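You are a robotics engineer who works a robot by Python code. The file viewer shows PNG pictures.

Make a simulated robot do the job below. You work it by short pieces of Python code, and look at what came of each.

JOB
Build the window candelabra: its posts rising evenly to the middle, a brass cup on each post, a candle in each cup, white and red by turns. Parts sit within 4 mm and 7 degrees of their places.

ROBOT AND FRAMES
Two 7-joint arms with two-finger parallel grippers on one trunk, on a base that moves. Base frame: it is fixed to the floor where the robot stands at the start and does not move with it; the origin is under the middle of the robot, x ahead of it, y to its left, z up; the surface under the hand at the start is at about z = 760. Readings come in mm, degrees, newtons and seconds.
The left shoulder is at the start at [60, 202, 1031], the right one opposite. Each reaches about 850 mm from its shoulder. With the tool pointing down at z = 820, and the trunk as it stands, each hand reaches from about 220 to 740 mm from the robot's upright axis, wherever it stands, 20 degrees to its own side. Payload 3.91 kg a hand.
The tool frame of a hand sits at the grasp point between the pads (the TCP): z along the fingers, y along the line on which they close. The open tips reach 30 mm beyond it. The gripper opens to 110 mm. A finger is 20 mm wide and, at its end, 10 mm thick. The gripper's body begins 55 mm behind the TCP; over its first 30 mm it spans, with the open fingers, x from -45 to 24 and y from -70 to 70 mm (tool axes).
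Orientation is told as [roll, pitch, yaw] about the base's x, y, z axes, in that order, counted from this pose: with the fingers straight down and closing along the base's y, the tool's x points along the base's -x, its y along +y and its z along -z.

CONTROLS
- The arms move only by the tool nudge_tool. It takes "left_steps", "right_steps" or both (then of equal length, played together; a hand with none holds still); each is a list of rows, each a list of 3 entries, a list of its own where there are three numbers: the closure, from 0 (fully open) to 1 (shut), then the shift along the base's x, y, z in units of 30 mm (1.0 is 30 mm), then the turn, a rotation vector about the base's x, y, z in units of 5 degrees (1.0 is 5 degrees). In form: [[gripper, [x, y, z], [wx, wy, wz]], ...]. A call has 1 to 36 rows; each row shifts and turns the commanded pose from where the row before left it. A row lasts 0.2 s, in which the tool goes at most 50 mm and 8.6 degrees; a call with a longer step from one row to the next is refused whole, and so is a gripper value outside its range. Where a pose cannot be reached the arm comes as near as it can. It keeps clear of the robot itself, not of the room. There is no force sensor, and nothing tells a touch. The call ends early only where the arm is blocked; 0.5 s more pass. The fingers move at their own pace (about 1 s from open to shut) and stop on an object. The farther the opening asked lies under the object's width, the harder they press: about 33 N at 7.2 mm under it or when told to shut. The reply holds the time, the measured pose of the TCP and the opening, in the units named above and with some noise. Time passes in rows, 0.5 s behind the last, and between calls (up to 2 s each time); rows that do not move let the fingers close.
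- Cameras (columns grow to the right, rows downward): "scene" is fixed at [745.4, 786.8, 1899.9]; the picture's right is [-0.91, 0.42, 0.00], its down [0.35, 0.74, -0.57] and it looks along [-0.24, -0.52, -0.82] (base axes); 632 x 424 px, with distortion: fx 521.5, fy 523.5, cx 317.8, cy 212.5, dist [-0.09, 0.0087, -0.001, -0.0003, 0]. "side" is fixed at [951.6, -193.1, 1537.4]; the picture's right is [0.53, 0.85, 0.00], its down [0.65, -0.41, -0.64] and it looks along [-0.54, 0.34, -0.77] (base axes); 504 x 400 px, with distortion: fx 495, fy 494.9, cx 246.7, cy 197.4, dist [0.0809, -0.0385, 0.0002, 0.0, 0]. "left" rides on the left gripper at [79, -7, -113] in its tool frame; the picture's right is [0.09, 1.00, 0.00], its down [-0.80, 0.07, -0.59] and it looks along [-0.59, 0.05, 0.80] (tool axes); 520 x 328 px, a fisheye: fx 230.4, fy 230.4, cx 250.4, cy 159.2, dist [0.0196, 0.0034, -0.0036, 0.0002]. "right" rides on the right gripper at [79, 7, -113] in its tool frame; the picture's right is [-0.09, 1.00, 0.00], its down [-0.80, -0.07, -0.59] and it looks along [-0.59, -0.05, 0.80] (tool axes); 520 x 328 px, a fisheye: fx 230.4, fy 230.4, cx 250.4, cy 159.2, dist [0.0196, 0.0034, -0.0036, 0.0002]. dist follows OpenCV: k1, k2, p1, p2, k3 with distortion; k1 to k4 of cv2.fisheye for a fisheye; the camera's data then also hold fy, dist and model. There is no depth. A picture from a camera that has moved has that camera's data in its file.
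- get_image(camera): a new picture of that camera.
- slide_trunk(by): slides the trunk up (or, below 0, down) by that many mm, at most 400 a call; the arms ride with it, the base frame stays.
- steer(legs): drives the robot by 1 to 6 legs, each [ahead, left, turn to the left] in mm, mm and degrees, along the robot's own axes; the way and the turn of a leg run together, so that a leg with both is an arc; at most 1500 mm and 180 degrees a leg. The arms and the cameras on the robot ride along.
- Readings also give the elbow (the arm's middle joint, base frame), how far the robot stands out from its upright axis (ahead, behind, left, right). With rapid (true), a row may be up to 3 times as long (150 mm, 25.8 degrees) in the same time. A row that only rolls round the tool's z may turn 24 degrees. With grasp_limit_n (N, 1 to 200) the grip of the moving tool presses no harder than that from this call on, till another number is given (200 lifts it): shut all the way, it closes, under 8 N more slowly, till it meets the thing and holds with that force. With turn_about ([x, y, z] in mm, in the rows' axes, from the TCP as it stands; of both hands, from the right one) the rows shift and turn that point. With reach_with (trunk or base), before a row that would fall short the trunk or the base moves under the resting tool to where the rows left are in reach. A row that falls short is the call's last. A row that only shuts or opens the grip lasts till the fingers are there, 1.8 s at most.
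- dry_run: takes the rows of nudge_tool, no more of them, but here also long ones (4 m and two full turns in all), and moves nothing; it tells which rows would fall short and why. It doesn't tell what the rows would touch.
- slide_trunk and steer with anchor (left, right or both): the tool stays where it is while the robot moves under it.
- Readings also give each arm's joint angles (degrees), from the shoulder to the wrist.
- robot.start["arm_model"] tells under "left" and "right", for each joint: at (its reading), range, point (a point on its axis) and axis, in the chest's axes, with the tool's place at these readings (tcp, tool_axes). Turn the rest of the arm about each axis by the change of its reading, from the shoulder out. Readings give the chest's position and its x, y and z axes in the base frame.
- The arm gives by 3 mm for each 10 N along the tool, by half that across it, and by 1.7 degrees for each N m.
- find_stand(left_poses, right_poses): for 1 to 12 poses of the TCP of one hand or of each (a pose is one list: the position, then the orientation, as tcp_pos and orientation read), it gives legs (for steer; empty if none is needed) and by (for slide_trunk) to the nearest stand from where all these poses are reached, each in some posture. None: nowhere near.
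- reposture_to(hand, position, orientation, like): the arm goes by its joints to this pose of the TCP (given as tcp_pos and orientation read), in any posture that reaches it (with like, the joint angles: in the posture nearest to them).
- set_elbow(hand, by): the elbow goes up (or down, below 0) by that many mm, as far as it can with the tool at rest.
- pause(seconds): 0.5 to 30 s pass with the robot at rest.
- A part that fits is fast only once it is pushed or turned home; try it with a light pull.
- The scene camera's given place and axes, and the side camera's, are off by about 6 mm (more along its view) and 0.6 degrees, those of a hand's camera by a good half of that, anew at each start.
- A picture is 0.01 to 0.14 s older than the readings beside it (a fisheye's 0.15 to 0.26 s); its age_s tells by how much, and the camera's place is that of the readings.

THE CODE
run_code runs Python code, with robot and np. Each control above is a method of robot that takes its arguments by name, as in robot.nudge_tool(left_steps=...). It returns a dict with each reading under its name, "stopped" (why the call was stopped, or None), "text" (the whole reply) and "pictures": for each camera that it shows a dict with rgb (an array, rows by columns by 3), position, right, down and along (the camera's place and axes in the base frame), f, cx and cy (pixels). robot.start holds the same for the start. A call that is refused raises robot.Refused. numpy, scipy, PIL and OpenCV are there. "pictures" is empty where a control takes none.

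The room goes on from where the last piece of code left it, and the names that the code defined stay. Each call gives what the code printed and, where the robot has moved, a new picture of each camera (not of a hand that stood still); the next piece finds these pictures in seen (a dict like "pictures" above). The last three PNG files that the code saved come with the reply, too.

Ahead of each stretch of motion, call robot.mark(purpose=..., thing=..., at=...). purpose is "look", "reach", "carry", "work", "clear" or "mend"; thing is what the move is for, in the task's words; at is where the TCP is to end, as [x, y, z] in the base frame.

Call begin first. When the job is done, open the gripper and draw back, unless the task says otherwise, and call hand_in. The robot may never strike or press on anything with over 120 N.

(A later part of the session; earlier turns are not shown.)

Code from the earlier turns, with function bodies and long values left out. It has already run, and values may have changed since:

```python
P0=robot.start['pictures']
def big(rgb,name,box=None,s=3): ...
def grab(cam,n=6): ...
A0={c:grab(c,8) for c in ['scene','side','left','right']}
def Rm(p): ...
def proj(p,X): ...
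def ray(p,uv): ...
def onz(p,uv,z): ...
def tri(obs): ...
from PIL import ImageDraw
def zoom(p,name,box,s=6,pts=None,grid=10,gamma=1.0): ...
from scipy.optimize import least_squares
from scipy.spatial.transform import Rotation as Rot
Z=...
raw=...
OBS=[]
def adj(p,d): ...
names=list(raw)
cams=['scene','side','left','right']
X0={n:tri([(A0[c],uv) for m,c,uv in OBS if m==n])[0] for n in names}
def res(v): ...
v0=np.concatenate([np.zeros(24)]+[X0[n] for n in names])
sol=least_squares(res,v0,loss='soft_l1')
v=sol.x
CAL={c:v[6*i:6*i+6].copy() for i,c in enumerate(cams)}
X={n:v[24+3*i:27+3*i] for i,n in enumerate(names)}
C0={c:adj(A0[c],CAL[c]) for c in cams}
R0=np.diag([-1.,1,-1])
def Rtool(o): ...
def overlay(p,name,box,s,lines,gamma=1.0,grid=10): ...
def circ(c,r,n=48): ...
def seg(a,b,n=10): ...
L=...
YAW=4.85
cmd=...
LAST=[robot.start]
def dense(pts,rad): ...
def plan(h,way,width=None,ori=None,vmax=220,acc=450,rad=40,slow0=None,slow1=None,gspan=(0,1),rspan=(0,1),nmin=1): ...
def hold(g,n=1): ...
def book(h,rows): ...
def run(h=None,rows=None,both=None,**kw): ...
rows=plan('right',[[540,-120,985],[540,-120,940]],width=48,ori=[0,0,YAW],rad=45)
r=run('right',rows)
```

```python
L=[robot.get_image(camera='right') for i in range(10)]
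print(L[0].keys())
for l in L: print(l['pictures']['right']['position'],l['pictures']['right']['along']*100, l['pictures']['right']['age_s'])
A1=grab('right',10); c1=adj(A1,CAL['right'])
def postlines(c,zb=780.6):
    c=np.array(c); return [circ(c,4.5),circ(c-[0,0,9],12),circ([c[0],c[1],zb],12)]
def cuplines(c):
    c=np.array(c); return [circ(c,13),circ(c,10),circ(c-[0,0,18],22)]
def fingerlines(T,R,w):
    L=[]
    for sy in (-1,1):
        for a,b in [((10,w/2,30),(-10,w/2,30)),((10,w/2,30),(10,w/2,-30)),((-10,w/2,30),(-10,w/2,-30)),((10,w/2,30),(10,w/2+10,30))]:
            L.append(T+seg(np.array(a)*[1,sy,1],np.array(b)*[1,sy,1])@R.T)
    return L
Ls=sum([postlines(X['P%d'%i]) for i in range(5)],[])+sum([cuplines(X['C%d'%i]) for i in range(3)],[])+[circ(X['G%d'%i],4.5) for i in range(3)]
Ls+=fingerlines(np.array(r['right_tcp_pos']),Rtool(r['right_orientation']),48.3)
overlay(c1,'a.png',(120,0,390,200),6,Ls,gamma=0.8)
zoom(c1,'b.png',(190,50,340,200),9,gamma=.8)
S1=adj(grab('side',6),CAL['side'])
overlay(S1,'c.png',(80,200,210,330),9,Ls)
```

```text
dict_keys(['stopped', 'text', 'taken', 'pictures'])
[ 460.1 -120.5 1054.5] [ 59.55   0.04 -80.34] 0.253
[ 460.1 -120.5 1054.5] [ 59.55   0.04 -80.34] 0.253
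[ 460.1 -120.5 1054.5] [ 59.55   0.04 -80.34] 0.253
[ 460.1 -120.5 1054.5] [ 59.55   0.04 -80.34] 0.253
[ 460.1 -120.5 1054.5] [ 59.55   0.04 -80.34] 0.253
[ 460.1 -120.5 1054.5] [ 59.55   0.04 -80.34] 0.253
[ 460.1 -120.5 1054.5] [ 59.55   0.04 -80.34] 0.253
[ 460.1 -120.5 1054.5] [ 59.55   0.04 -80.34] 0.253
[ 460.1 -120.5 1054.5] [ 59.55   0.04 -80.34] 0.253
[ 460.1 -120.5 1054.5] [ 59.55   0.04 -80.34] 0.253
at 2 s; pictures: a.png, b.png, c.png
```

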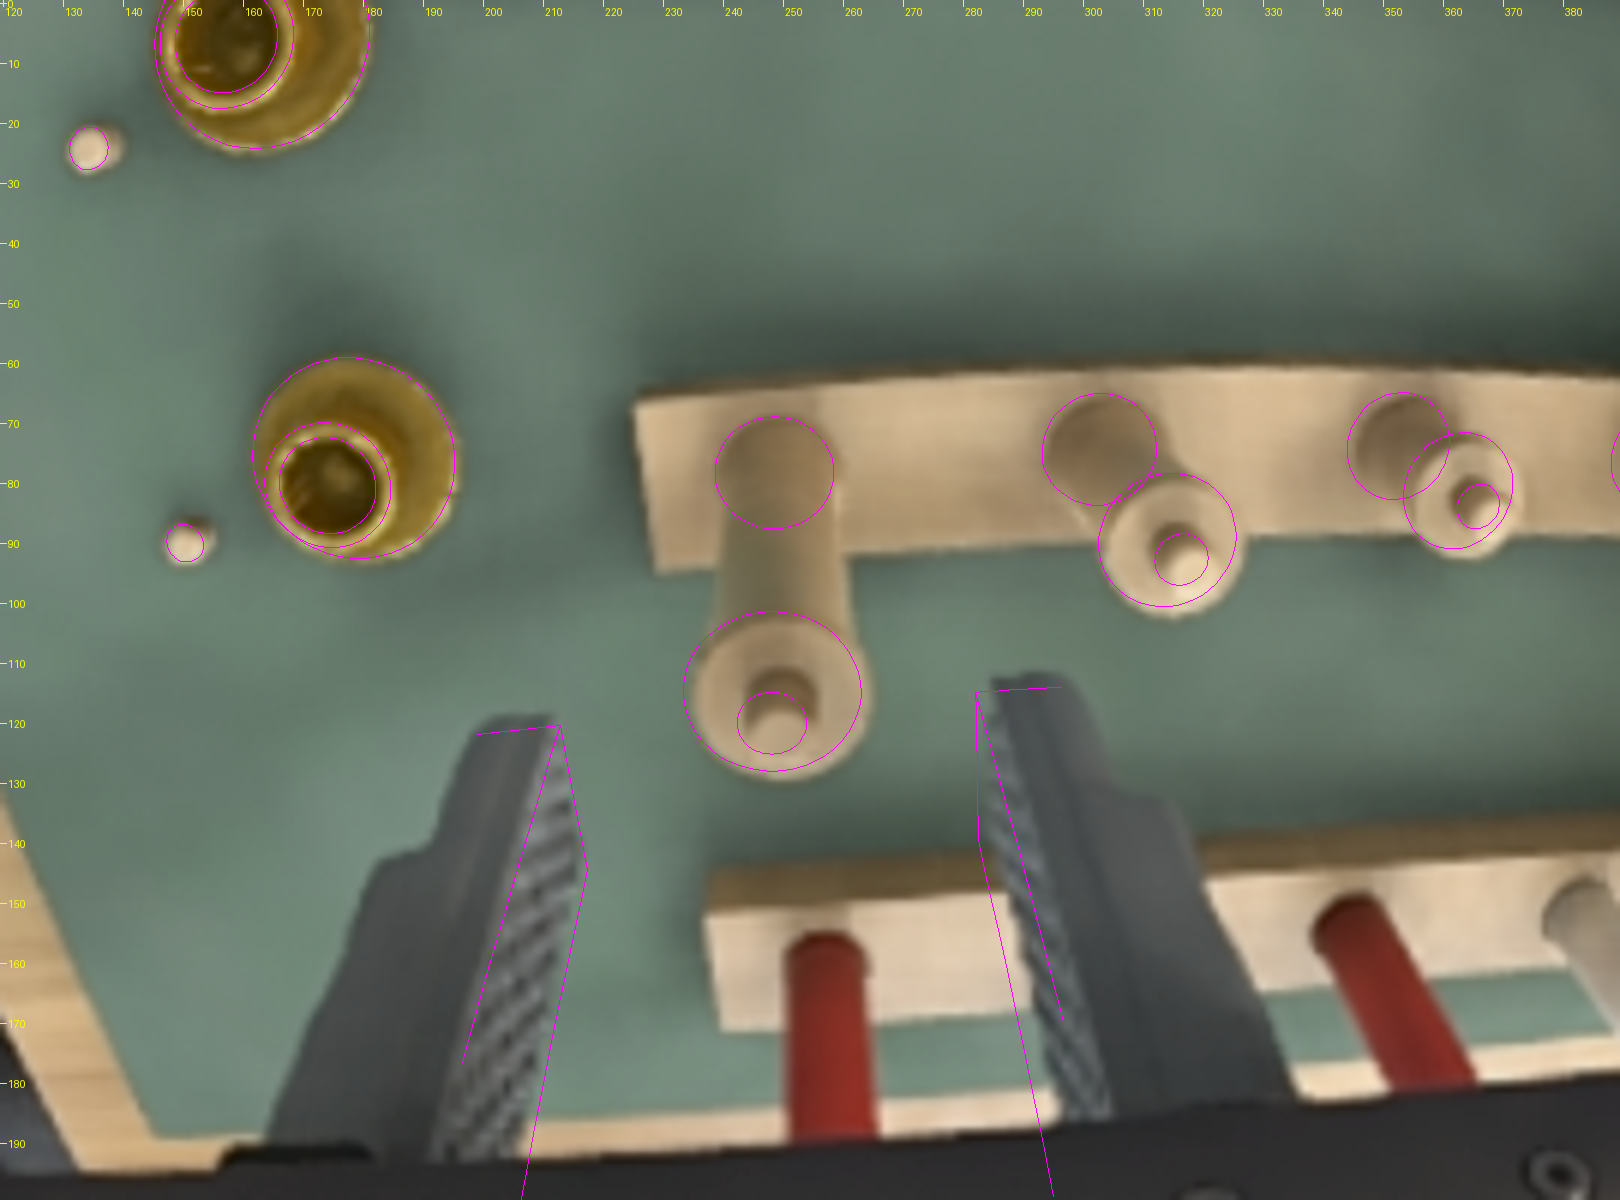

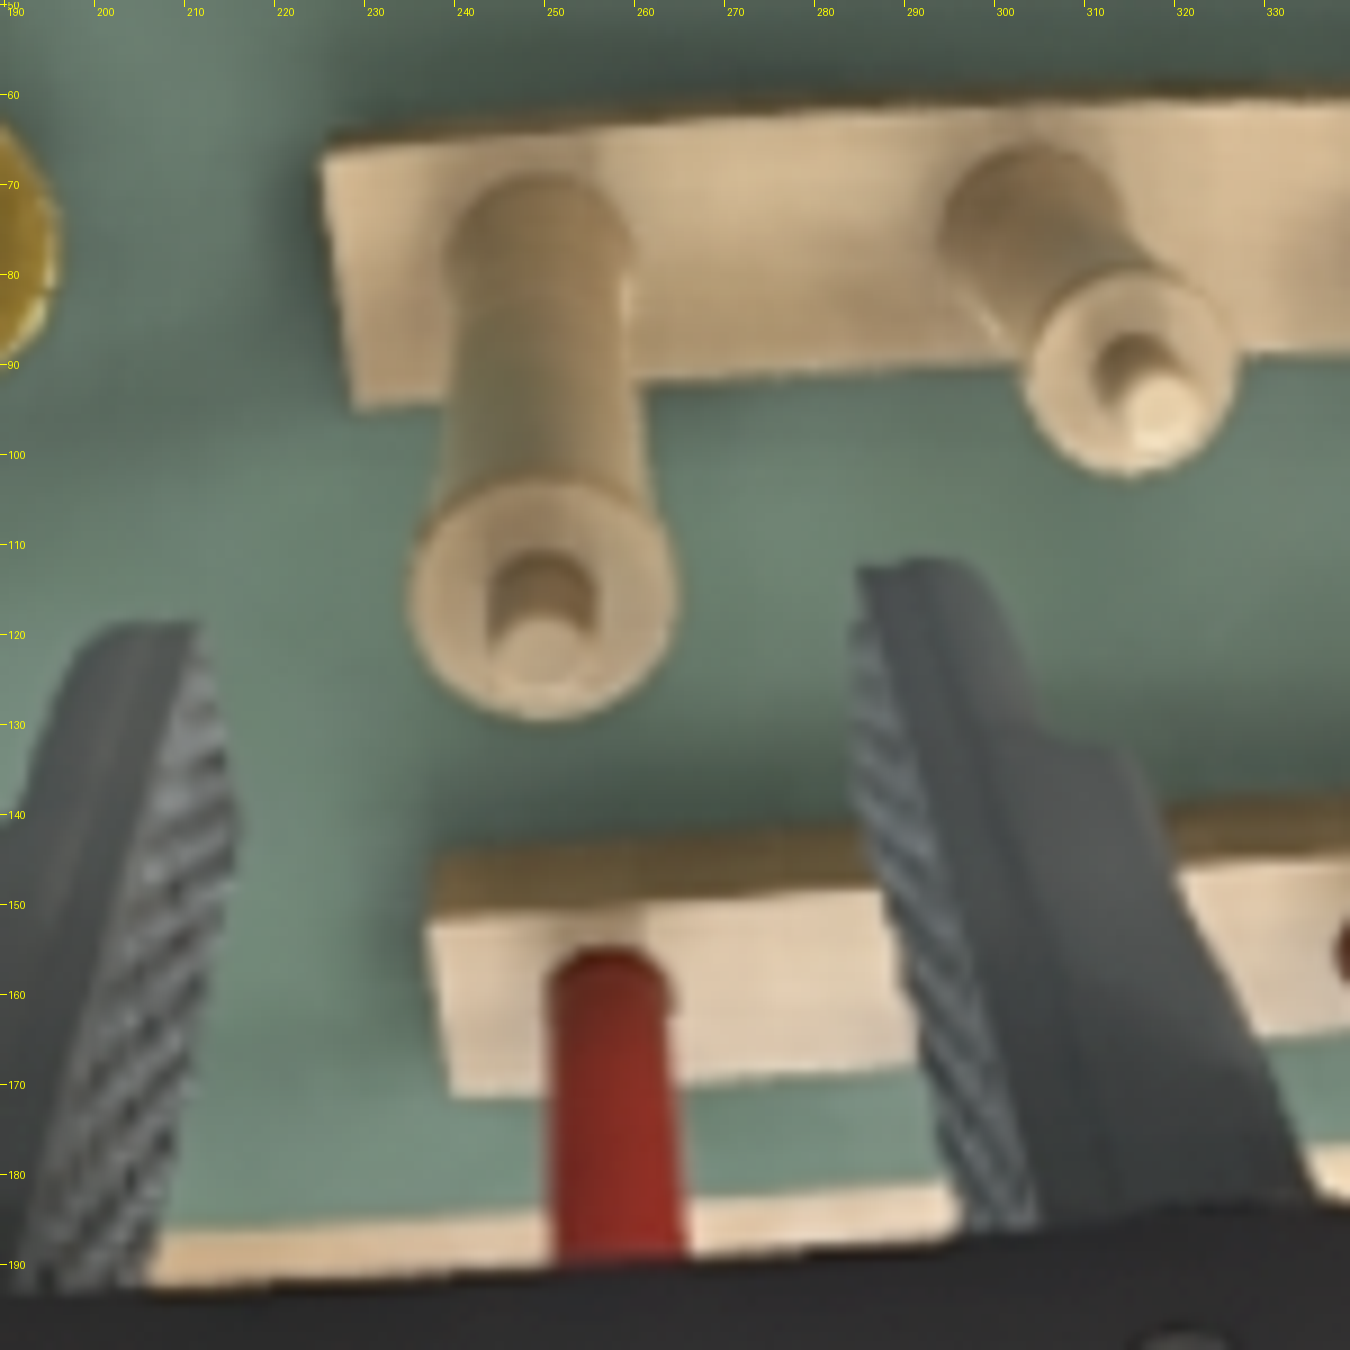

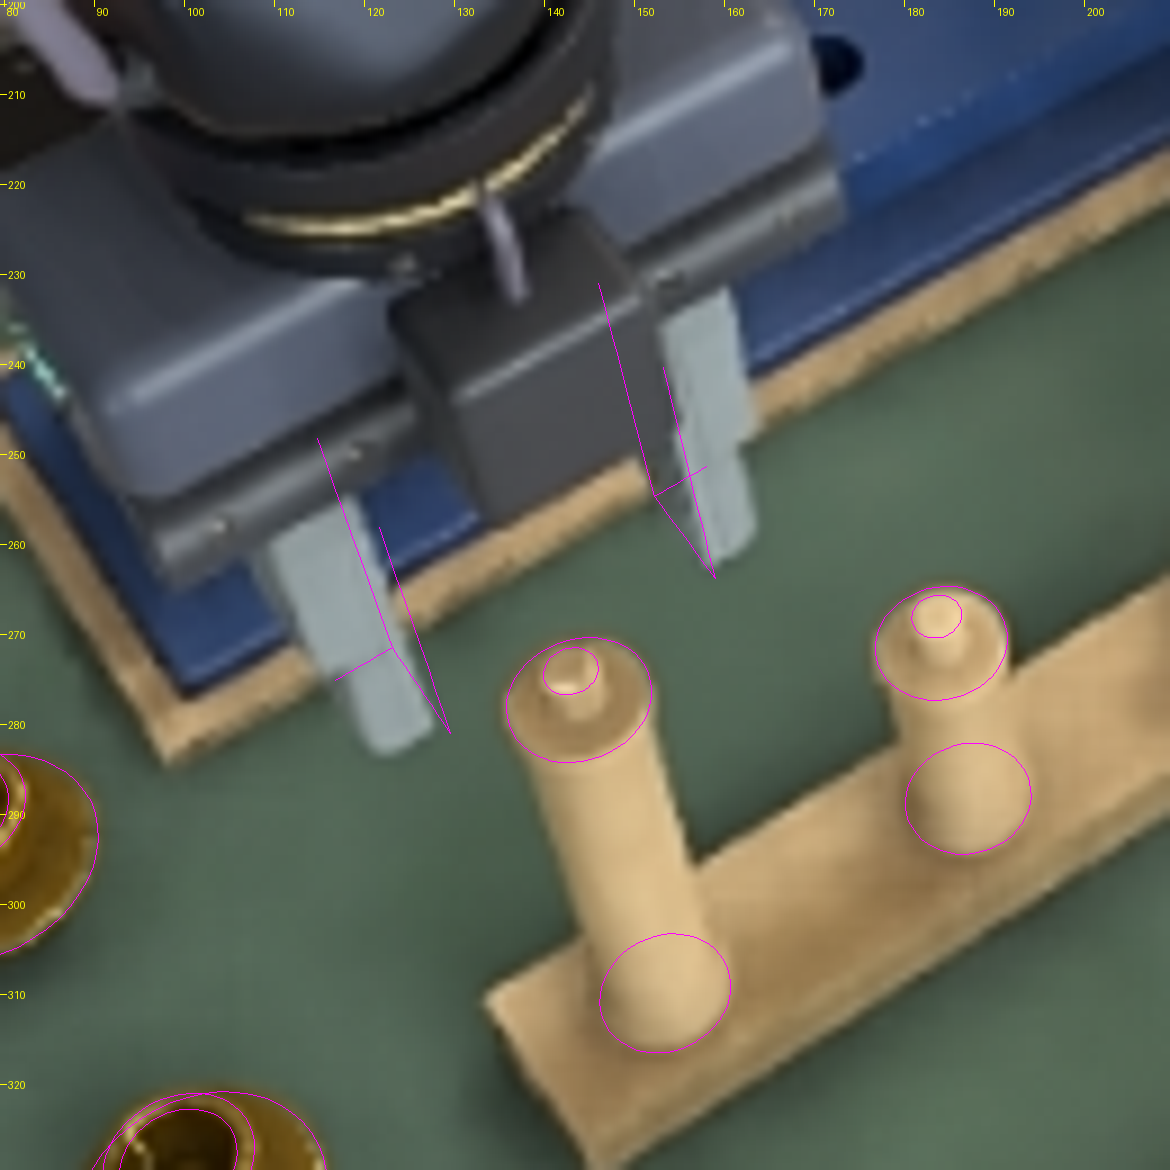

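```python
from scipy.ndimage import map_coordinates, gaussian_filter
def lin(p):
    if '_l' not in p: p['_l']=(p['rgb'].astype(float)/255)**1.0
    return p['_l']
def edges(p,uv,nrm,rng=2.5,sig=0.0):
    I=lin(p); t=np.arange(-rng-1,rng+1.01,0.25)
    xy=uv[:,None,:]+t[None,:,None]*nrm[:,None,:]
    V=np.stack([map_coordinates(I[...,k],[xy[...,1],xy[...,0]],order=3,mode='nearest') for k in range(3)],-1)
    G=np.linalg.norm(V[:,6:]-V[:,:-6],axis=2); tg=t[3:-3]
    Gw=G*np.exp(-.5*(tg/(1.5*rng))**2)
    i=np.clip(Gw.argmax(1),1,len(tg)-2); a=np.arange(len(uv))
    y0,y1,y2=G[a,i-1],G[a,i],G[a,i+1]
    off=tg[i]+.25*np.clip(.5*(y0-y2)/(y0-2*y1+y2-1e-9),-1,1)
    H,W=I.shape[:2]
    ok=(Gw.argmax(1)>0)&(Gw.argmax(1)<len(tg)-1)&(uv[:,0]>2)&(uv[:,0]<W-3)&(uv[:,1]>2)&(uv[:,1]<H-3)
    return off,y1*ok
def mcirc(p,c,r,arc=None,rng=2.5,rs=0.4,n=40,it=3,shift=(0,0)):
    # centre pixel of a level circle; arc=(mid,half) degrees from the direction toward the camera
    c=np.array(c,float); d=p['position']-c; a0=np.arctan2(d[1],d[0])
    t=a0+(np.linspace(0,2*np.pi,n,endpoint=False) if arc is None else np.radians(arc[0]+np.linspace(-arc[1],arc[1],n)))
    f=lambda t,r:c+np.stack([r*np.cos(t),r*np.sin(t),0*t],1)
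    uv=proj(p,f(t,r)); tg=proj(p,f(t+.01,r))-uv; nr=np.stack([tg[:,1],-tg[:,0]],1); nr/=np.linalg.norm(nr,axis=1)[:,None]
    c2=proj(p,c)[0]; nr*=np.sign(((uv-c2)*nr).sum(1))[:,None]
    x=np.array([shift[0],shift[1],0.]); A=np.c_[nr,np.ones(n)]
    for k in range(it):
        off,g=edges(p,uv+x[:2]+nr*x[2],nr,rng if k==0 else min(rng,1.5))
        y=off+A@x; w0=np.clip(g/0.12,0,1)**2
        for j in range(8):
            e=y-A@x; w=w0/(1+(e/(1.5 if (k==0 and j<3) else .35))**2)
            N=A.T@(A*w[:,None])/0.5**2+np.diag([1e-3,1e-3,1/rs**2]); x=np.linalg.solve(N,A.T@(w*y)/0.5**2)
    return c2+x[:2],x,w.sum()/n,np.sqrt(np.diag(np.linalg.inv(N)))[:2]
for cam,p in [('r1',c1)]+list(C0.items()):
    print(cam)
    for n in names:
        if n[0] in 'HCP':
            c=X[n]-{'H':[0,0,0],'C':[0,0,18],'P':[0,0,9]}[n[0]]
            uv=proj(p,c)[0]
            if not(3<uv[0]<p['rgb'].shape[1]-3 and 3<uv[1]<p['rgb'].shape[0]-3): continue
            u,x,q,sd=mcirc(p,c,{'H':8,'C':22,'P':12}[n[0]])
            print('  ',n,u,x,round(q,2),sd)
```

```text
r1
   P0 [249.93 116.57] [ 1.74  1.46 -0.11] 0.86 [0.13 0.12]
   P1 [315.5  91.3] [ 1.32  1.6  -0.05] 0.71 [0.14 0.14]
   P2 [364.45  83.22] [ 1.8   1.79 -0.11] 0.8 [0.13 0.13]
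   P3 [433.02 100.57] [ 1.6   1.53 -0.08] 0.65 [0.14 0.14]
   P4 [469.12 102.35] [1.49 1.11 0.12] 0.55 [0.16 0.19]
   P5 [473.09  90.03] [1.59 1.25 0.05] 0.41 [0.16 0.24]
   P6 [504.35 100.02] [ 0.58  1.34 -0.17] 0.51 [0.16 0.2 ]
   C0 [163.89   6.73] [ 1.14  0.72 -0.42] 0.34 [0.18 0.33]
   C1 [178.7   76.75] [0.52 0.56 0.27] 0.77 [0.13 0.13]
   C2 [438.86  47.54] [1.65 0.59 0.1 ] 0.73 [0.14 0.13]
   C5 [515.39 107.69] [ 2.43 -0.29  0.06] 0.18 [0.44 0.45]
   C6 [481.75 134.92] [0.88 0.07 0.04] 0.5 [0.16 0.19]
scene
   H0 [301.57 145.64] [ 0.13  0.02 -0.03] 0.99 [0.12 0.11]
   H1 [312.96 161.22] [ 0.07  0.09 -0.09] 0.97 [0.12 0.11]
   H2 [324.93 177.5 ] [ 0.09  0.13 -0.14] 0.95 [0.12 0.11]
   H3 [337.49 194.57] [ 0.06  0.07 -0.14] 0.94 [0.12 0.11]
   H4 [350.7  212.53] [ 0.13  0.1  -0.03] 0.94 [0.12 0.11]
   H5 [364.04 231.32] [-0.33  0.16 -0.34] 0.52 [0.22 0.14]
   H6 [379.66 250.13] [ 0.69 -0.9   0.38] 0.31 [0.28 0.19]
   P0 [246.49 146.42] [0.16 0.5  0.26] 0.57 [0.16 0.15]
   P1 [259.2  175.09] [-0.33  0.46  0.35] 0.79 [0.12 0.13]
   P2 [271.47 198.18] [-0.18  0.11 -0.03] 0.51 [0.18 0.15]
   P3 [281.86 205.45] [-0.15  0.38  0.17] 0.78 [0.13 0.13]
   P4 [294.74 224.8 ] [-0.03  0.1   0.04] 0.76 [0.13 0.14]
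   P5 [309.14 255.91] [ 0.34  0.2  -0.35] 0.57 [0.16 0.15]
   P6 [323.52 270.64] [ 1.11 -1.4  -1.22] 0.5 [0.17 0.16]
   C0 [270.33 136.17] [ 0.69 -0.88 -0.4 ] 0.53 [0.16 0.16]
   C1 [243.62 148.09] [ 1.34 -1.08  0.29] 0.52 [0.16 0.17]
   C2 [313.34 235.56] [-0.05  0.46 -0.04] 0.6 [0.15 0.15]
   C3 [426.85 309.71] [ 0.3   0.62 -0.33] 0.5 [0.17 0.16]
   C4 [375.48 322.53] [ 0.08  0.78 -0.24] 0.48 [0.16 0.2 ]
   C5 [343.05 347.39] [ 0.15  0.95 -0.31] 0.48 [0.15 0.2 ]
   C6 [297.3  325.26] [ 0.97  1.07 -0.82] 0.51 [0.16 0.17]
side
   H0 [107.79 240.9 ] [0.01 0.09 0.02] 0.95 [0.12 0.11]
   H1 [140.29 223.33] [0.01 0.03 0.15] 0.96 [0.12 0.11]
   H2 [171.01 206.9 ] [0.16 0.07 0.13] 0.95 [0.12 0.11]
   H3 [199.82 191.35] [0.01 0.13 0.06] 0.9 [0.13 0.11]
   H4 [227.26 176.63] [0.07 0.15 0.06] 0.96 [0.12 0.11]
   H5 [253.25 162.56] [0.09 0.22 0.06] 0.96 [0.12 0.11]
   H6 [278.02 149.21] [0.08 0.24 0.06] 0.96 [0.13 0.11]
   P0 [143.88 277.74] [0.03 0.53 0.24] 0.61 [0.14 0.16]
   P1 [184.1  271.57] [0.01 0.64 0.13] 0.67 [0.13 0.15]
   P2 [218.18 259.1 ] [0.24 0.11 0.09] 0.72 [0.14 0.14]
   P3 [248.8 224. ] [0.14 0.31 0.13] 0.73 [0.13 0.14]
   P4 [278.88 205.84] [ 0.1   0.16 -0.03] 0.68 [0.13 0.15]
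   P5 [304.53 205.47] [ 0.15 -0.23 -0.19] 0.62 [0.14 0.14]
   P6 [332.43 181.39] [ 0.27  0.07 -0.08] 0.63 [0.14 0.14]
   C0 [ 77.01 294.99] [-0.01  0.22 -0.12] 0.58 [0.16 0.14]
   C1 [102.04 333.86] [ 0.23  0.25 -0.39] 0.57 [0.17 0.14]
   C2 [262.71 215.46] [ 0.54 -0.23  0.31] 0.49 [0.2  0.14]
   C3 [333.79 116.52] [ 0.1  -0.43  0.01] 0.64 [0.15 0.14]
   C4 [360.93 152.8 ] [ 0.24 -0.2  -0.05] 0.68 [0.14 0.14]
   C5 [398.84 176.35] [ 0.26 -0.16 -0.03] 0.68 [0.14 0.13]
   C6 [389.05 218.99] [ 0.03 -0.37  0.01] 0.6 [0.16 0.14]
left
   H1 [17.29 43.75] [ 0.06  0.09 -0.11] 0.78 [0.12 0.15]
   H2 [35.17 35.55] [-0.03  0.04 -0.07] 0.92 [0.11 0.13]
   H3 [57.18 26.86] [ 0.02  0.1  -0.13] 0.95 [0.11 0.13]
   H4 [83.72 17.93] [ 0.    0.13 -0.02] 0.97 [0.11 0.12]
   H5 [115.72   9.28] [0.18 0.18 0.04] 0.94 [0.11 0.12]
   P1 [ 25.35 120.31] [0.04 0.03 0.45] 0.48 [0.16 0.19]
   P2 [ 49.89 112.23] [-0.65  0.41  0.23] 0.51 [0.16 0.16]
   P3 [ 56.6  121.59] [0.   0.41 0.25] 0.68 [0.13 0.14]
   P4 [ 82.37 119.12] [-0.04  0.56  0.19] 0.61 [0.14 0.16]
   P5 [126.67 103.9 ] [-0.22  0.83  0.08] 0.61 [0.17 0.14]
   P6 [156.13 107.25] [-0.34  0.35 -0.01] 0.54 [0.17 0.16]
   C1 [  7.91 109.76] [ 0.42 -0.42 -0.23] 0.65 [0.13 0.17]
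   C2 [100.93  75.94] [-0.15  0.26  0.29] 0.74 [0.13 0.13]
   C4 [251.2   60.07] [0.19 0.69 0.24] 0.76 [0.13 0.12]
   C5 [257.68 113.12] [-0.15  0.59  0.03] 0.69 [0.13 0.15]
   C6 [205.81 143.86] [-0.14  0.39 -0.02] 0.8 [0.12 0.12]
right
   H0 [220.33  74.41] [-0.    0.26  0.04] 0.89 [0.12 0.12]
   H1 [261.53  66.99] [0.12 0.16 0.03] 0.88 [0.12 0.12]
   H2 [303.1   61.58] [0.29 0.21 0.  ] 0.96 [0.11 0.11]
   H3 [342.55  58.02] [0.2  0.18 0.02] 0.94 [0.11 0.12]
   H4 [378.19  56.33] [ 0.13  0.16 -0.03] 0.95 [0.11 0.12]
   H5 [409.43  55.95] [0.12 0.04 0.01] 0.95 [0.11 0.12]
   H6 [436.12  56.55] [ 0.16  0.14 -0.08] 0.95 [0.11 0.13]
   P0 [237.91 186.66] [ 0.22 -0.18 -0.07] 0.64 [0.15 0.14]
   P1 [275.89 163.17] [0.05 0.39 0.06] 0.82 [0.13 0.12]
   P2 [309.87 150.21] [ 0.11  0.8  -0.11] 0.82 [0.13 0.12]
   P3 [352.45 160.49] [ 0.07 -0.18 -0.18] 0.15 [0.3 0.3]
   P4 [385.84 155.91] [0.02 0.41 0.24] 0.44 [0.22 0.23]
   P5 [402.89 137.26] [0.35 0.64 0.11] 0.59 [0.16 0.16]
   P6 [433.11 140.32] [-0.5   0.55 -0.26] 0.62 [0.17 0.15]
   C0 [181.95 111.79] [ 0.11  0.03 -0.03] 0.55 [0.15 0.17]
   C1 [196.93 151.11] [0.1  0.2  0.11] 0.69 [0.14 0.13]
   C2 [372.07 111.35] [0.14 0.24 0.14] 0.81 [0.12 0.13]
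   C3 [485.21  51.27] [ 0.05 -0.16 -0.24] 0.69 [0.12 0.16]
   C4 [467.38  99.71] [-0.13 -0.23 -0.19] 0.61 [0.14 0.16]
   C5 [461.05 133.5 ] [-0.03 -0.32 -0.08] 0.71 [0.13 0.16]
   C6 [427.77 159.35] [-0.19 -0.18 -0.14] 0.63 [0.15 0.15]
at 2 s; pictures: none, as the robot has not moved
```

```python
MOUNT={'right':np.array([79,7,-113.]),'left':np.array([79,-7,-113.])}
MR={'right':Rm(A1)@Rtool(r['right_orientation']),'left':Rm(A0['left'])@Rtool(robot.start['left_orientation'])}
print(MR['right']*100, MR['left']*100, Rtool(r['right_orientation']).T@(A1['position']-r['right_tcp_pos']))
pp=seen['right']; print(pp['position'],pp['along']*100)
# nominal mount axes: tilt 36.4 deg, swung about tool z by 5.05 deg
def mk(sg,tilt=36.45,sw=5.05):
    t=np.radians(tilt); M=np.array([[0,1,0],[-np.cos(t),0,-np.sin(t)],[-np.sin(t),0,np.cos(t)]])
    return M@Rot.from_euler('z',sg*sw,degrees=True).as_matrix().T
print(mk(1)*100,mk(-1)*100)
for h in ['left','right']:
    print(Rm(P0[h])@Rtool(robot.start[h+'_orientation'])*100, Rtool(robot.start[h+'_orientation']).T@(P0[h]['position']-robot.start[h+'_tcp_pos']), A0[h]['position']-P0[h]['position'])
```

```text
[[ -8.7   99.62  -0.09]
 [-80.22  -7.06 -59.28]
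 [-59.06  -5.09  80.53]] [[  8.87  99.61   0.09]
 [-80.07   7.18 -59.47]
 [-59.25   5.2   80.39]] [  78.49    6.02 -113.76]
[ 460.1 -120.5 1054.5] [ 59.55   0.04 -80.34]
[[ -8.8   99.61   0.  ]
 [-80.13  -7.08 -59.41]
 [-59.18  -5.23  80.44]] [[  8.8   99.61   0.  ]
 [-80.13   7.08 -59.41]
 [-59.18   5.23  80.44]]
[[  8.87  99.61   0.09]
 [-80.07   7.18 -59.47]
 [-59.25   5.2   80.39]] [  78.3    -7.2  -112.44] [ 0. -0. -0.]
[[ -8.59  99.63  -0.07]
 [-80.06  -6.94 -59.51]
 [-59.3   -5.05  80.36]] [  78.61    5.57 -112.15] [-0.  0.  0.]
at 2 s; pictures: none, as the robot has not moved
```

```python
MR={'right':mk(1),'left':mk(-1)}
def toolpose(h,p,r):
    Rp=MR[h].T@Rm(p); Rp=Rp.T   # tool axes in base, columns
    Rr=Rtool(r[h+'_orientation'])
    R=Rot.from_matrix([Rp,Rr]).mean().as_matrix()
    T=.5*(np.array(r[h+'_tcp_pos'])+p['position']-R@MOUNT[h])
    return T,R
def camat(h,p,T,R,cal=None):
    q=dict(p); q['position']=T+R@MOUNT[h]; q['right'],q['down'],q['along']=MR[h]@R.T
    return adj(q,CAL[h] if cal is None else cal)
def view(h,p=None,r=None,n=6):
    p=p or grab(h,n); lin(p); v={'h':h,'p':p,'obs':{},'d':np.zeros(6)}
    if h in MOUNT:
        r=r or LAST[0]; v['T'],v['R']=toolpose(h,p,r); v['w']=r[h+'_gripper_width']; v['cmd']=cmd[h]['p'].copy()
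    return v
def vtool(v,d=None):
    d=v['d'] if d is None else d
    return v['T']+d[:3],Rot.from_rotvec(np.radians(d[3:])).as_matrix()@v['R']
def vcam(v,cal=None,d=None):
    h=v['h']; cal=CAL[h] if cal is None else cal
    if h not in MOUNT: return adj(v['p'],cal)
    return camat(h,v['p'],*vtool(v,d),cal)
RAD={'H':8,'D':22,'T':12}
for i in range(7):
    X['D%d'%i]=X['C%d'%i]-[0,0,18]; X['T%d'%i]=X['P%d'%i]-[0,0,9]
def auto(v,ns,rng=2.5,minq=.5,verbose=False):
    p=vcam(v); H,W=p['rgb'].shape[:2]
    for n in ns:
        uv=proj(p,X[n])[0]
        if not(4<uv[0]<W-4 and 4<uv[1]<H-4): continue
        u,x,q,sd=mcirc(p,X[n],RAD[n[0]],rng=rng)
        if verbose: print(n,u,x,round(q,2))
        if q>=minq and abs(x[2])<.6: v['obs'][n]=(u,{'H':.12,'D':.3,'T':.22}[n[0]])
V=[view('scene',A0['scene']),view('side',A0['side']),view('left',A0['left'],robot.start),view('right',A0['right'],robot.start),view('right',A1,r)]
for n,c,uv in OBS:
    if n[0] not in 'HP': V[cams.index(c)]['obs'][n]=(uv,.4 if n[0] in 'GCM' else .6)
ss=lambda s:s.split()
auto(V[0],ss('H0 H1 H2 H3 H4 T0 T1 T2 T3 T4 T5'))
auto(V[1],ss('H0 H1 H2 H3 H4 H5 H6 T0 T1 T2 T3 T4 T5 T6 D0 D1 D3 D4 D5 D6'))
auto(V[2],ss('H1 H2 H3 H4 H5 T2 T3 T4 T5 T6 D1 D2 D4 D5 D6'))
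auto(V[3],ss('H0 H1 H2 H3 H4 H5 H6 T0 T1 T2 T5 T6 D0 D1 D2 D3 D4 D5 D6'))
auto(V[4],ss('T0 T1 T2 T3 T4 D1 D2 D6'))
zp=lambda box,s,x,y:np.array([box[0]+x/s-.5,box[1]+y/s-.5])
for n,x,y in [('G1',90,149),('G2',186,545),('R0',634,405),('R1',655,573),('K0',704,917),('K1',722,1031),('C1',329,486)]:
    V[4]['obs'][n]=(zp((120,0),6,x,y),.4)
FO=[('right',110.2,1,-1,(169.9,123.3)),('right',110.2,-1,-1,(176.7,146.1)),('right',110.2,1,1,(328.5,110.2)),('right',110.2,-1,1,(326.5,132.5)),
    ('right',48.2,1,-1,(211.4,118.5)),('right',48.2,-1,-1,(216.2,141.2)),('right',48.2,1,1,(284.7,112.5)),('right',48.2,-1,1,(283.9,137.3)),
    ('left',110,1,-1,(175.1,108.7)),('left',110,-1,-1,(176.3,133.5)),('left',110,1,1,(334.3,122.5)),('left',110,-1,1,(327.7,144.5))]
FP=np.array([10,1,30.])
def BA(verbose=True):
    global FP
    ns=sorted({n for v in V for n in v['obs']}); hv=[v for v in V if v['h'] in MOUNT]
    o1=27;o2=o1+6*len(hv); idx={n:i for i,n in enumerate(ns)}
    pre=[([idx[n] for n in v['obs']],np.array([o[0] for o in v['obs'].values()]),np.array([o[1] for o in v['obs'].values()])) for v in V]
    P00=np.array([X[n] for n in ns])
    def res(z):
        cal={c:z[6*i:6*i+6] for i,c in enumerate(cams)}; P=z[o2:].reshape(-1,3); fp=z[24:27]; out=[];k=0
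        for v,(ii,uv,sd) in zip(V,pre):
            d=None
            if v['h'] in MOUNT: d=z[o1+6*k:o1+6*k+6];k+=1; out.append(d/[.45,.45,.45,.08,.08,.08])
            if len(ii): out.append(((proj(vcam(v,cal[v['h']],d),P[ii])-uv)/sd[:,None]).ravel())
        for i,c in enumerate(cams): out.append(cal[c]/([4,4,7,.4,.4,.4] if i<2 else [2,2,3,.25,.25,.25]))
        for h in MOUNT:
            q=camat(h,A0[h],np.zeros(3),np.eye(3),cal[h]); F=[f for f in FO if f[0]==h]
            e=proj(q,[[sx*fp[0],sy*(w/2+fp[1]),fp[2]] for _,w,sx,sy,_ in F])-np.array([f[4] for f in F])
            out.append((e/np.array([[.5,.6 if f[2]>0 else 1.2] for f in F])).ravel())
        out.append((fp-[10,0,30])/[.4,1.5,1.])
        for g in 'HGMCRKD':
            zz=P[[idx[n] for n in ns if n[0]==g],2]; out.append((zz-zz.mean())/(.15 if g in 'HD' else .4))
        for i in range(7):
            a,b='C%d'%i,'D%d'%i
            if a in idx and b in idx: out.append((P[idx[a],:2]-P[idx[b],:2])/.1)
        out.append(((P-P00)/30).ravel())
        return np.concatenate(out)
    z0=np.concatenate([CAL[c] for c in cams]+[FP]+[v['d'] for v in hv]+[P00.ravel()])
    s=least_squares(res,z0,loss='soft_l1',max_nfev=25); z=s.x
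    for i,c in enumerate(cams): CAL[c]=z[6*i:6*i+6].copy()
    FP=z[24:27].copy()
    for k,v in enumerate(hv): v['d']=z[o1+6*k:o1+6*k+6].copy()
    for n in ns: X[n]=z[o2:].reshape(-1,3)[idx[n]].copy()
    if verbose:
        print(CAL,'FP',FP,'cost',s.cost,len(s.fun))
        for v in hv: print(v['h'],v['T'],v['d'])
        for g in 'HTDCW':
            for n in ns:
                if n[0]==g: print(n,X[n],end='  ')
            print()
        print({g:round(np.mean([X[n][2] for n in ns if n[0]==g]),2) for g in 'MRKG'})
BA()
```

```text
{'scene': array([-0.1 , -1.35, -4.27,  0.39,  0.52, -0.27]), 'side': array([ 0.18,  2.36, -2.  , -0.22,  0.11,  0.27]), 'left': array([-4.2 ,  1.94,  3.49, -0.18, -0.36,  0.12]), 'right': array([ 0.6 ,  0.35,  1.99,  0.19, -0.1 , -0.06])} FP [ 9.71  1.   30.04] cost 52.145821844108454 650
left [ 439.27  416.29 1040.83] [ 0.04 -0.03  0.19  0.02  0.02  0.03]
right [ 365.13  -85.36 1044.4 ] [ 0.2   0.44  0.08  0.01 -0.02  0.03]
right [ 539.45 -120.12  941.35] [-0.35 -0.32 -0.36 -0.    0.01 -0.02]
H0 [ 383.36 -133.11  797.31]  H1 [377.68 -67.45 797.27]  H2 [372.17  -1.71 797.31]  H3 [366.56  64.   797.24]  H4 [361.05 129.74 797.21]  H5 [355.49 195.59 797.2 ]  H6 [349.79 261.36 797.22]  
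T0 [ 543.2  -119.75  885.02]  T1 [537.45 -54.09 837.45]  T2 [531.8   11.59 813.5 ]  T3 [526.23  77.33 861.66]  T4 [520.37 143.16 861.87]  T5 [514.52 208.87 814.03]  T6 [509.29 274.13 837.92]  
D0 [ 448.39 -216.61  781.44]  D1 [ 536.61 -206.75  781.42]  D2 [472.28 142.19 781.49]  D3 [317.54 438.48 781.46]  D4 [440.54 414.98 781.45]  D5 [533.9  435.83 781.46]  D6 [606.75 343.41 781.46]  
C0 [ 448.38 -216.61  799.14]  C1 [ 536.59 -206.76  799.2 ]  C2 [472.27 142.19 799.18]  C3 [317.54 438.48 799.16]  C4 [440.54 414.97 799.05]  C5 [533.9  435.83 799.03]  C6 [606.75 343.41 799.1 ]  
W0 [ 661.84 -109.74  867.49]  W1 [656.31 -44.16 867.75]  W2 [650.72  21.3  867.89]  W6 [629.06 283.49 865.83]  
{'M': np.float64(765.34), 'R': np.float64(781.95), 'K': np.float64(786.02), 'G': np.float64(775.03)}
at 2 s; pictures: none, as the robot has not moved
```

```python
robot.mark(purpose='reach',thing='tallest post',at=[543.5,-119.5,870])
rows=plan('right',[[543.7,-119.5,915],[543.7,-119.5,870]],width=42,vmax=130,rad=15)
rows+=hold(1.0)
r=run('right',rows,grasp_limit_n=30)
v=view('right'); 
def show(v,name,box,s,extra=[],gamma=.8,ns=None):
    L=list(extra)
    for n in (ns if ns is not None else X):
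        if n[0] in RAD: L.append(circ(X[n],RAD[n[0]]))
        if n[0]=='C': L.append(circ(X[n],10))
    overlay(vcam(v),name,box,s,L,gamma=gamma)
show(v,'a.png',(120,0,420,200),5,[circ([*X['T0'][:2],781.9],12)])
zoom(v['p'],'b.png',(190,60,320,200),9,gamma=.8)
```

```text
right 5 rows t 5.2 cmd [ 543.7 -119.5  870. ] meas [544.3, -121.7, 870.7] d [ 0.6 -2.2  0.7] [0.1, 0.2, 4.8] w 22.0
at 5 s; pictures: scene, right, side, a.png, b.png
```

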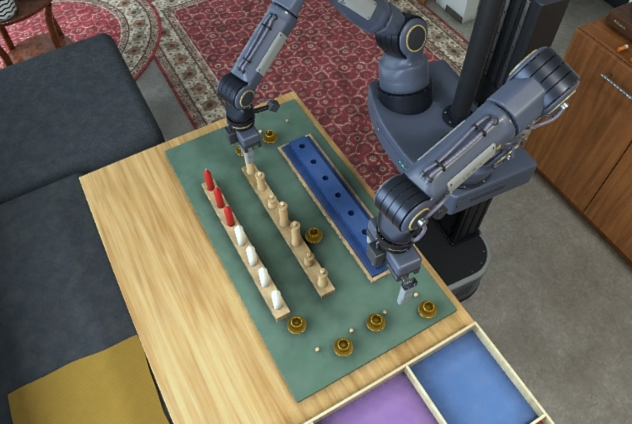

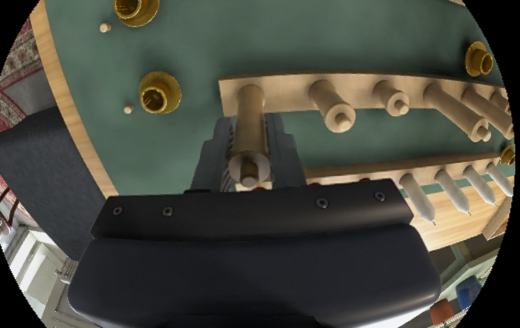

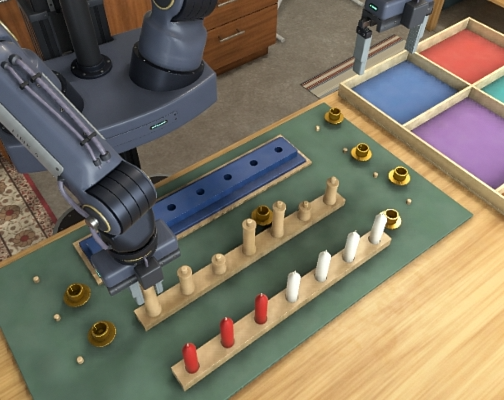

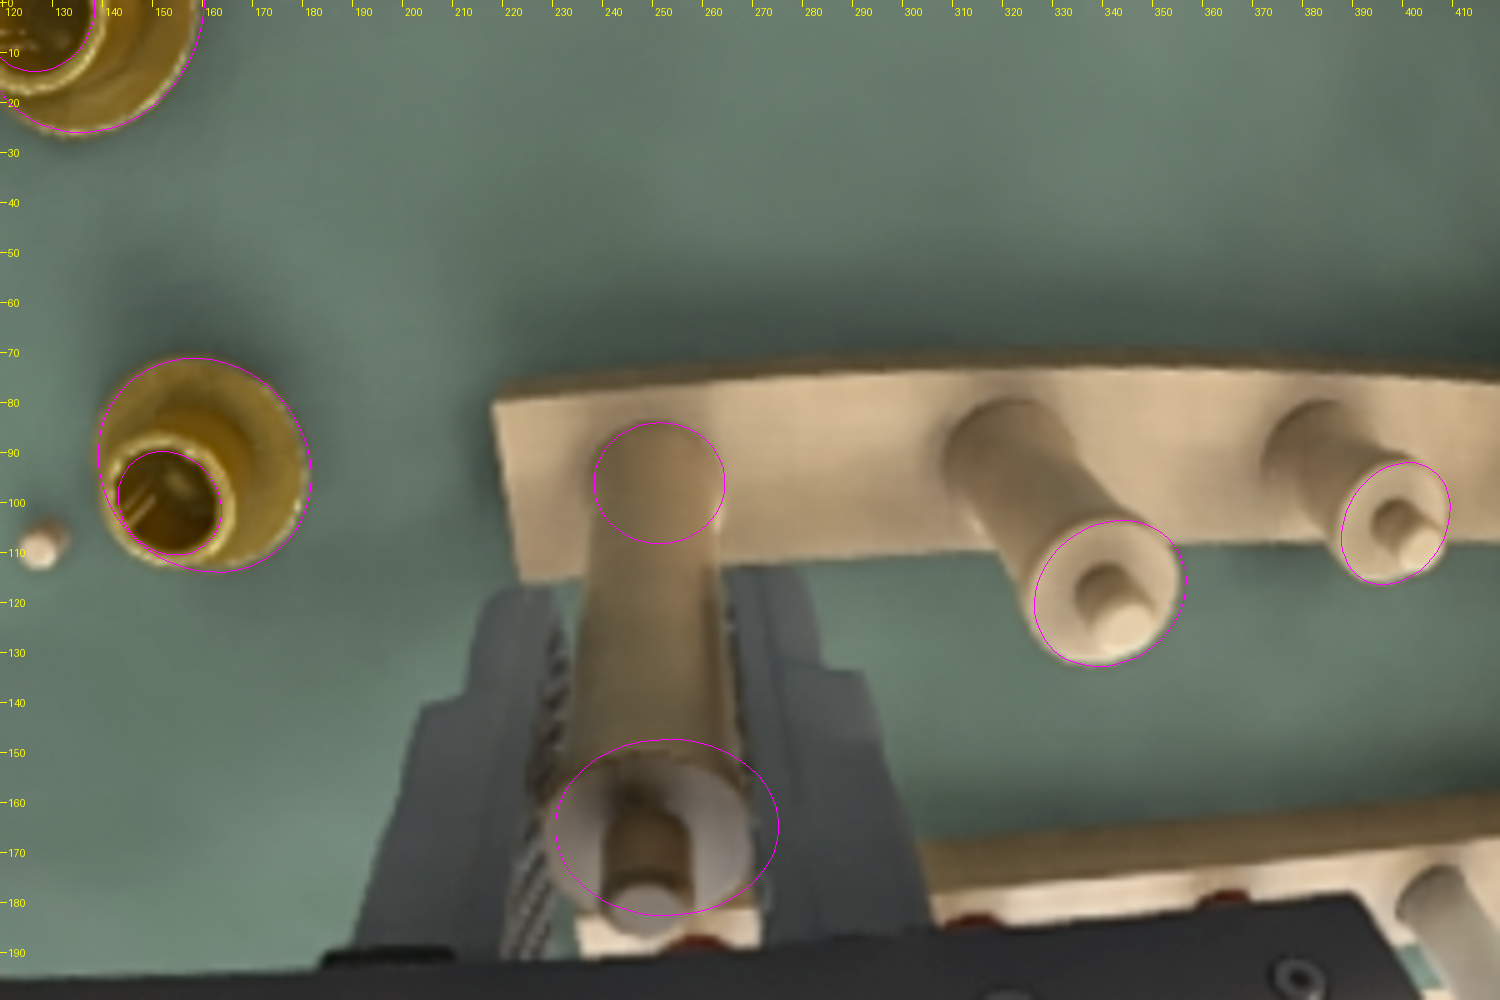

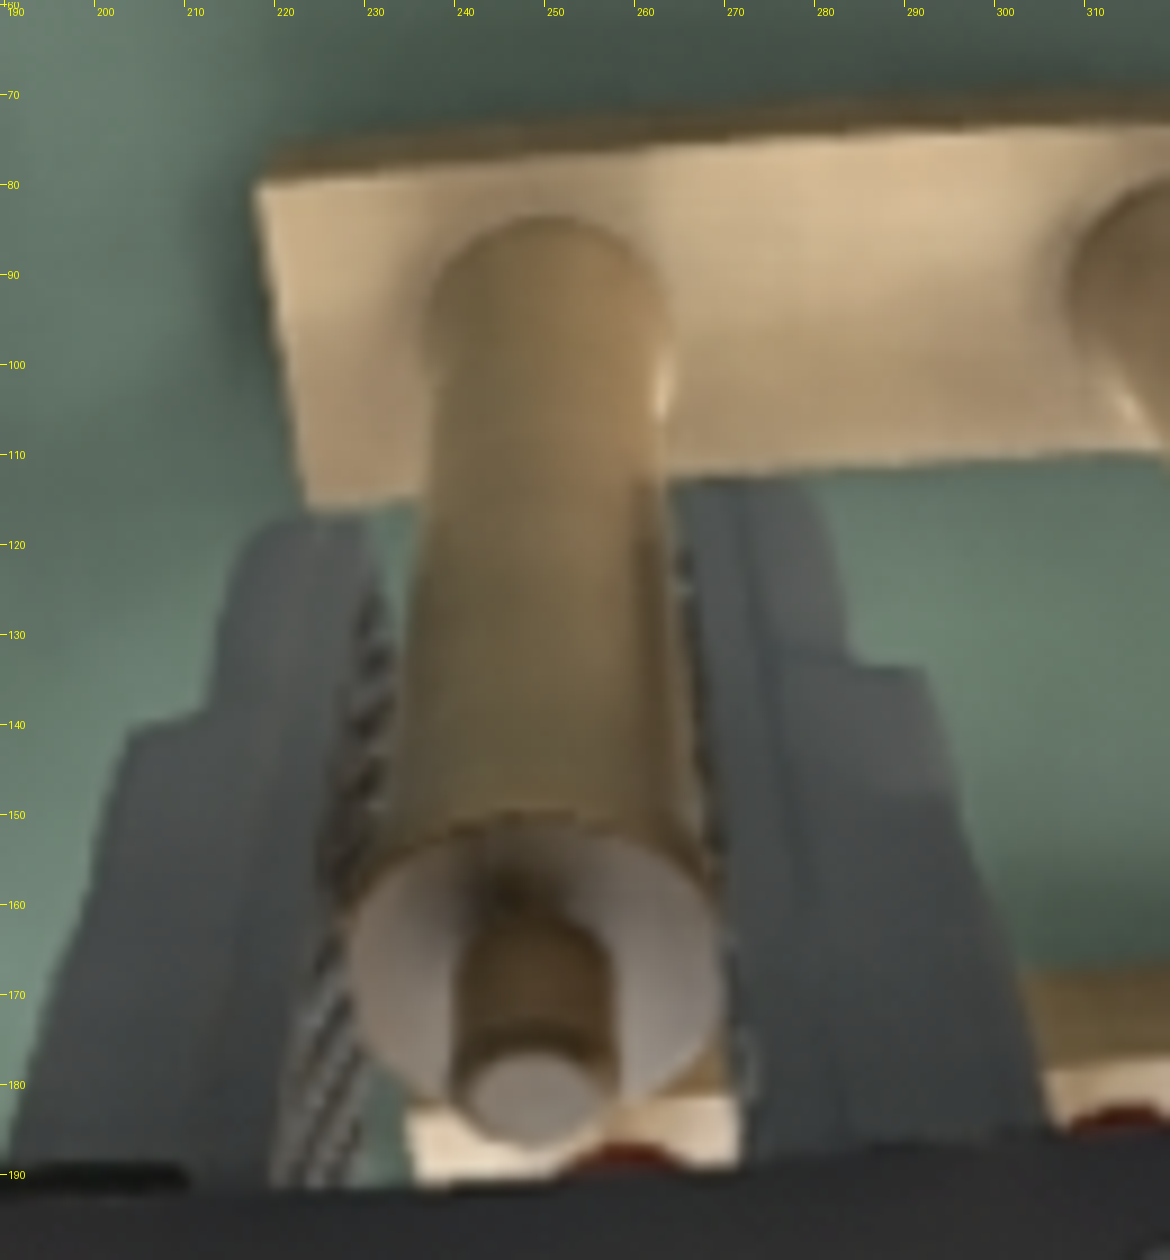

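```python
auto(v,ss('T1 T2 T3 T4 D0 D1 D2'),verbose=True)
for n,x,y in [('G2',39,552),('R0',491,401),('R1',521,582)]: v['obs'][n]=(zp((120,0),5,x,y),.4)
V.append(v); vg=v; BA()
T,R=vtool(v); print(T,Rot.from_matrix(R@R0).as_euler('xyz',degrees=True),r['right_tcp_pos'],v['p']['position']-R@MOUNT['right'])
H=X['H3']
robot.mark(purpose='carry',thing='tallest post',at=[H[0],H[1],886])
rows=plan('right',[[543.7,-119.5,930],[H[0]+10,H[1]-10,935],[H[0]+.4,H[1]+.3,911]],rad=[35,25],slow0=(20,70))
r=run('right',rows)
v=view('right')
show(v,'a.png',(100,0,420,200),5,ns=ss('H0 H1 H2 H3 H4 H5 H6 D2'))
zoom(v['p'],'b.png',(200,45,310,200),9,gamma=.8)
sv=view('side'); zoom(sv['p'],'c.png',(150,110,260,220),10)
```

```text
T1 [340.26 118.4 ] [-1.58 -0.24 -0.12] 0.76
T2 [397.91 104.21] [-1.01 -0.23 -0.01] 0.65
T3 [479.52 130.17] [-0.64  0.01  0.08] 0.67
T4 [512.25 129.46] [-0.55  0.12  0.1 ] 0.41
D1 [159.25  92.84] [-0.62 -0.47 -0.1 ] 0.67
D2 [476.14  58.72] [-0.13 -0.27  0.06] 0.71
{'scene': array([-0.58, -1.4 , -5.19,  0.39,  0.5 , -0.29]), 'side': array([-0.12,  2.91, -2.77, -0.23,  0.1 ,  0.24]), 'left': array([-4.18,  1.97,  3.48, -0.17, -0.35,  0.1 ]), 'right': array([ 0.75,  0.38,  1.87,  0.2 , -0.06, -0.06])} FP [ 9.7   1.   29.96] cost 55.34730023598094 672
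left [ 439.27  416.29 1040.83] [ 0.08 -0.03  0.17  0.02  0.02  0.02]
right [ 365.13  -85.36 1044.4 ] [ 0.09  0.13  0.04  0.03 -0.01  0.03]
right [ 539.45 -120.12  941.35] [-0.33 -0.83 -0.51  0.02  0.02 -0.03]
right [ 544.43 -121.93  870.23] [ 0.06  0.5   0.14 -0.05 -0.03  0.01]
H0 [ 383.3  -133.57  796.99]  H1 [377.64 -67.83 796.95]  H2 [372.15  -2.02 796.98]  H3 [366.57  63.74 796.92]  H4 [361.08 129.55 796.89]  H5 [355.54 195.46 796.88]  H6 [349.88 261.28 796.89]  
T0 [ 543.32 -120.26  884.77]  T1 [537.63 -54.6  837.09]  T2 [531.96  11.19 813.14]  T3 [526.44  76.99 861.44]  T4 [520.57 142.89 861.59]  T5 [514.73 208.66 813.7 ]  T6 [509.52 273.97 837.6 ]  
D0 [ 448.36 -217.19  781.09]  D1 [ 536.57 -207.34  781.06]  D2 [472.36 142.01 781.15]  D3 [317.67 438.57 781.11]  D4 [440.77 415.   781.1 ]  D5 [534.24 435.82 781.11]  D6 [607.11 343.27 781.11]  
C0 [ 448.35 -217.19  798.81]  C1 [ 536.55 -207.35  798.88]  C2 [472.35 142.01 798.85]  C3 [317.68 438.57 798.83]  C4 [440.77 414.99 798.71]  C5 [534.23 435.82 798.69]  C6 [607.12 343.27 798.76]  
W0 [ 662.08 -110.3   867.23]  W1 [656.57 -44.67 867.49]  W2 [651.    20.85 867.62]  W6 [629.42 283.32 865.49]  
{'M': np.float64(764.96), 'R': np.float64(781.44), 'K': np.float64(785.67), 'G': np.float64(774.68)}
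[ 544.49 -121.43  870.37] [0.08 0.14 4.79] [544.3, -121.7, 870.7] [ 544.62 -122.24  869.8 ]
right 11 rows t 7.9 cmd [366.97  64.04 911.  ] meas [368.1, 61.5, 909.2] d [ 1.13 -2.54 -1.8 ] [-0.2, 0.1, 4.7] w 22.0
at 8 s; pictures: scene, right, side, a.png, b.png, c.png
```

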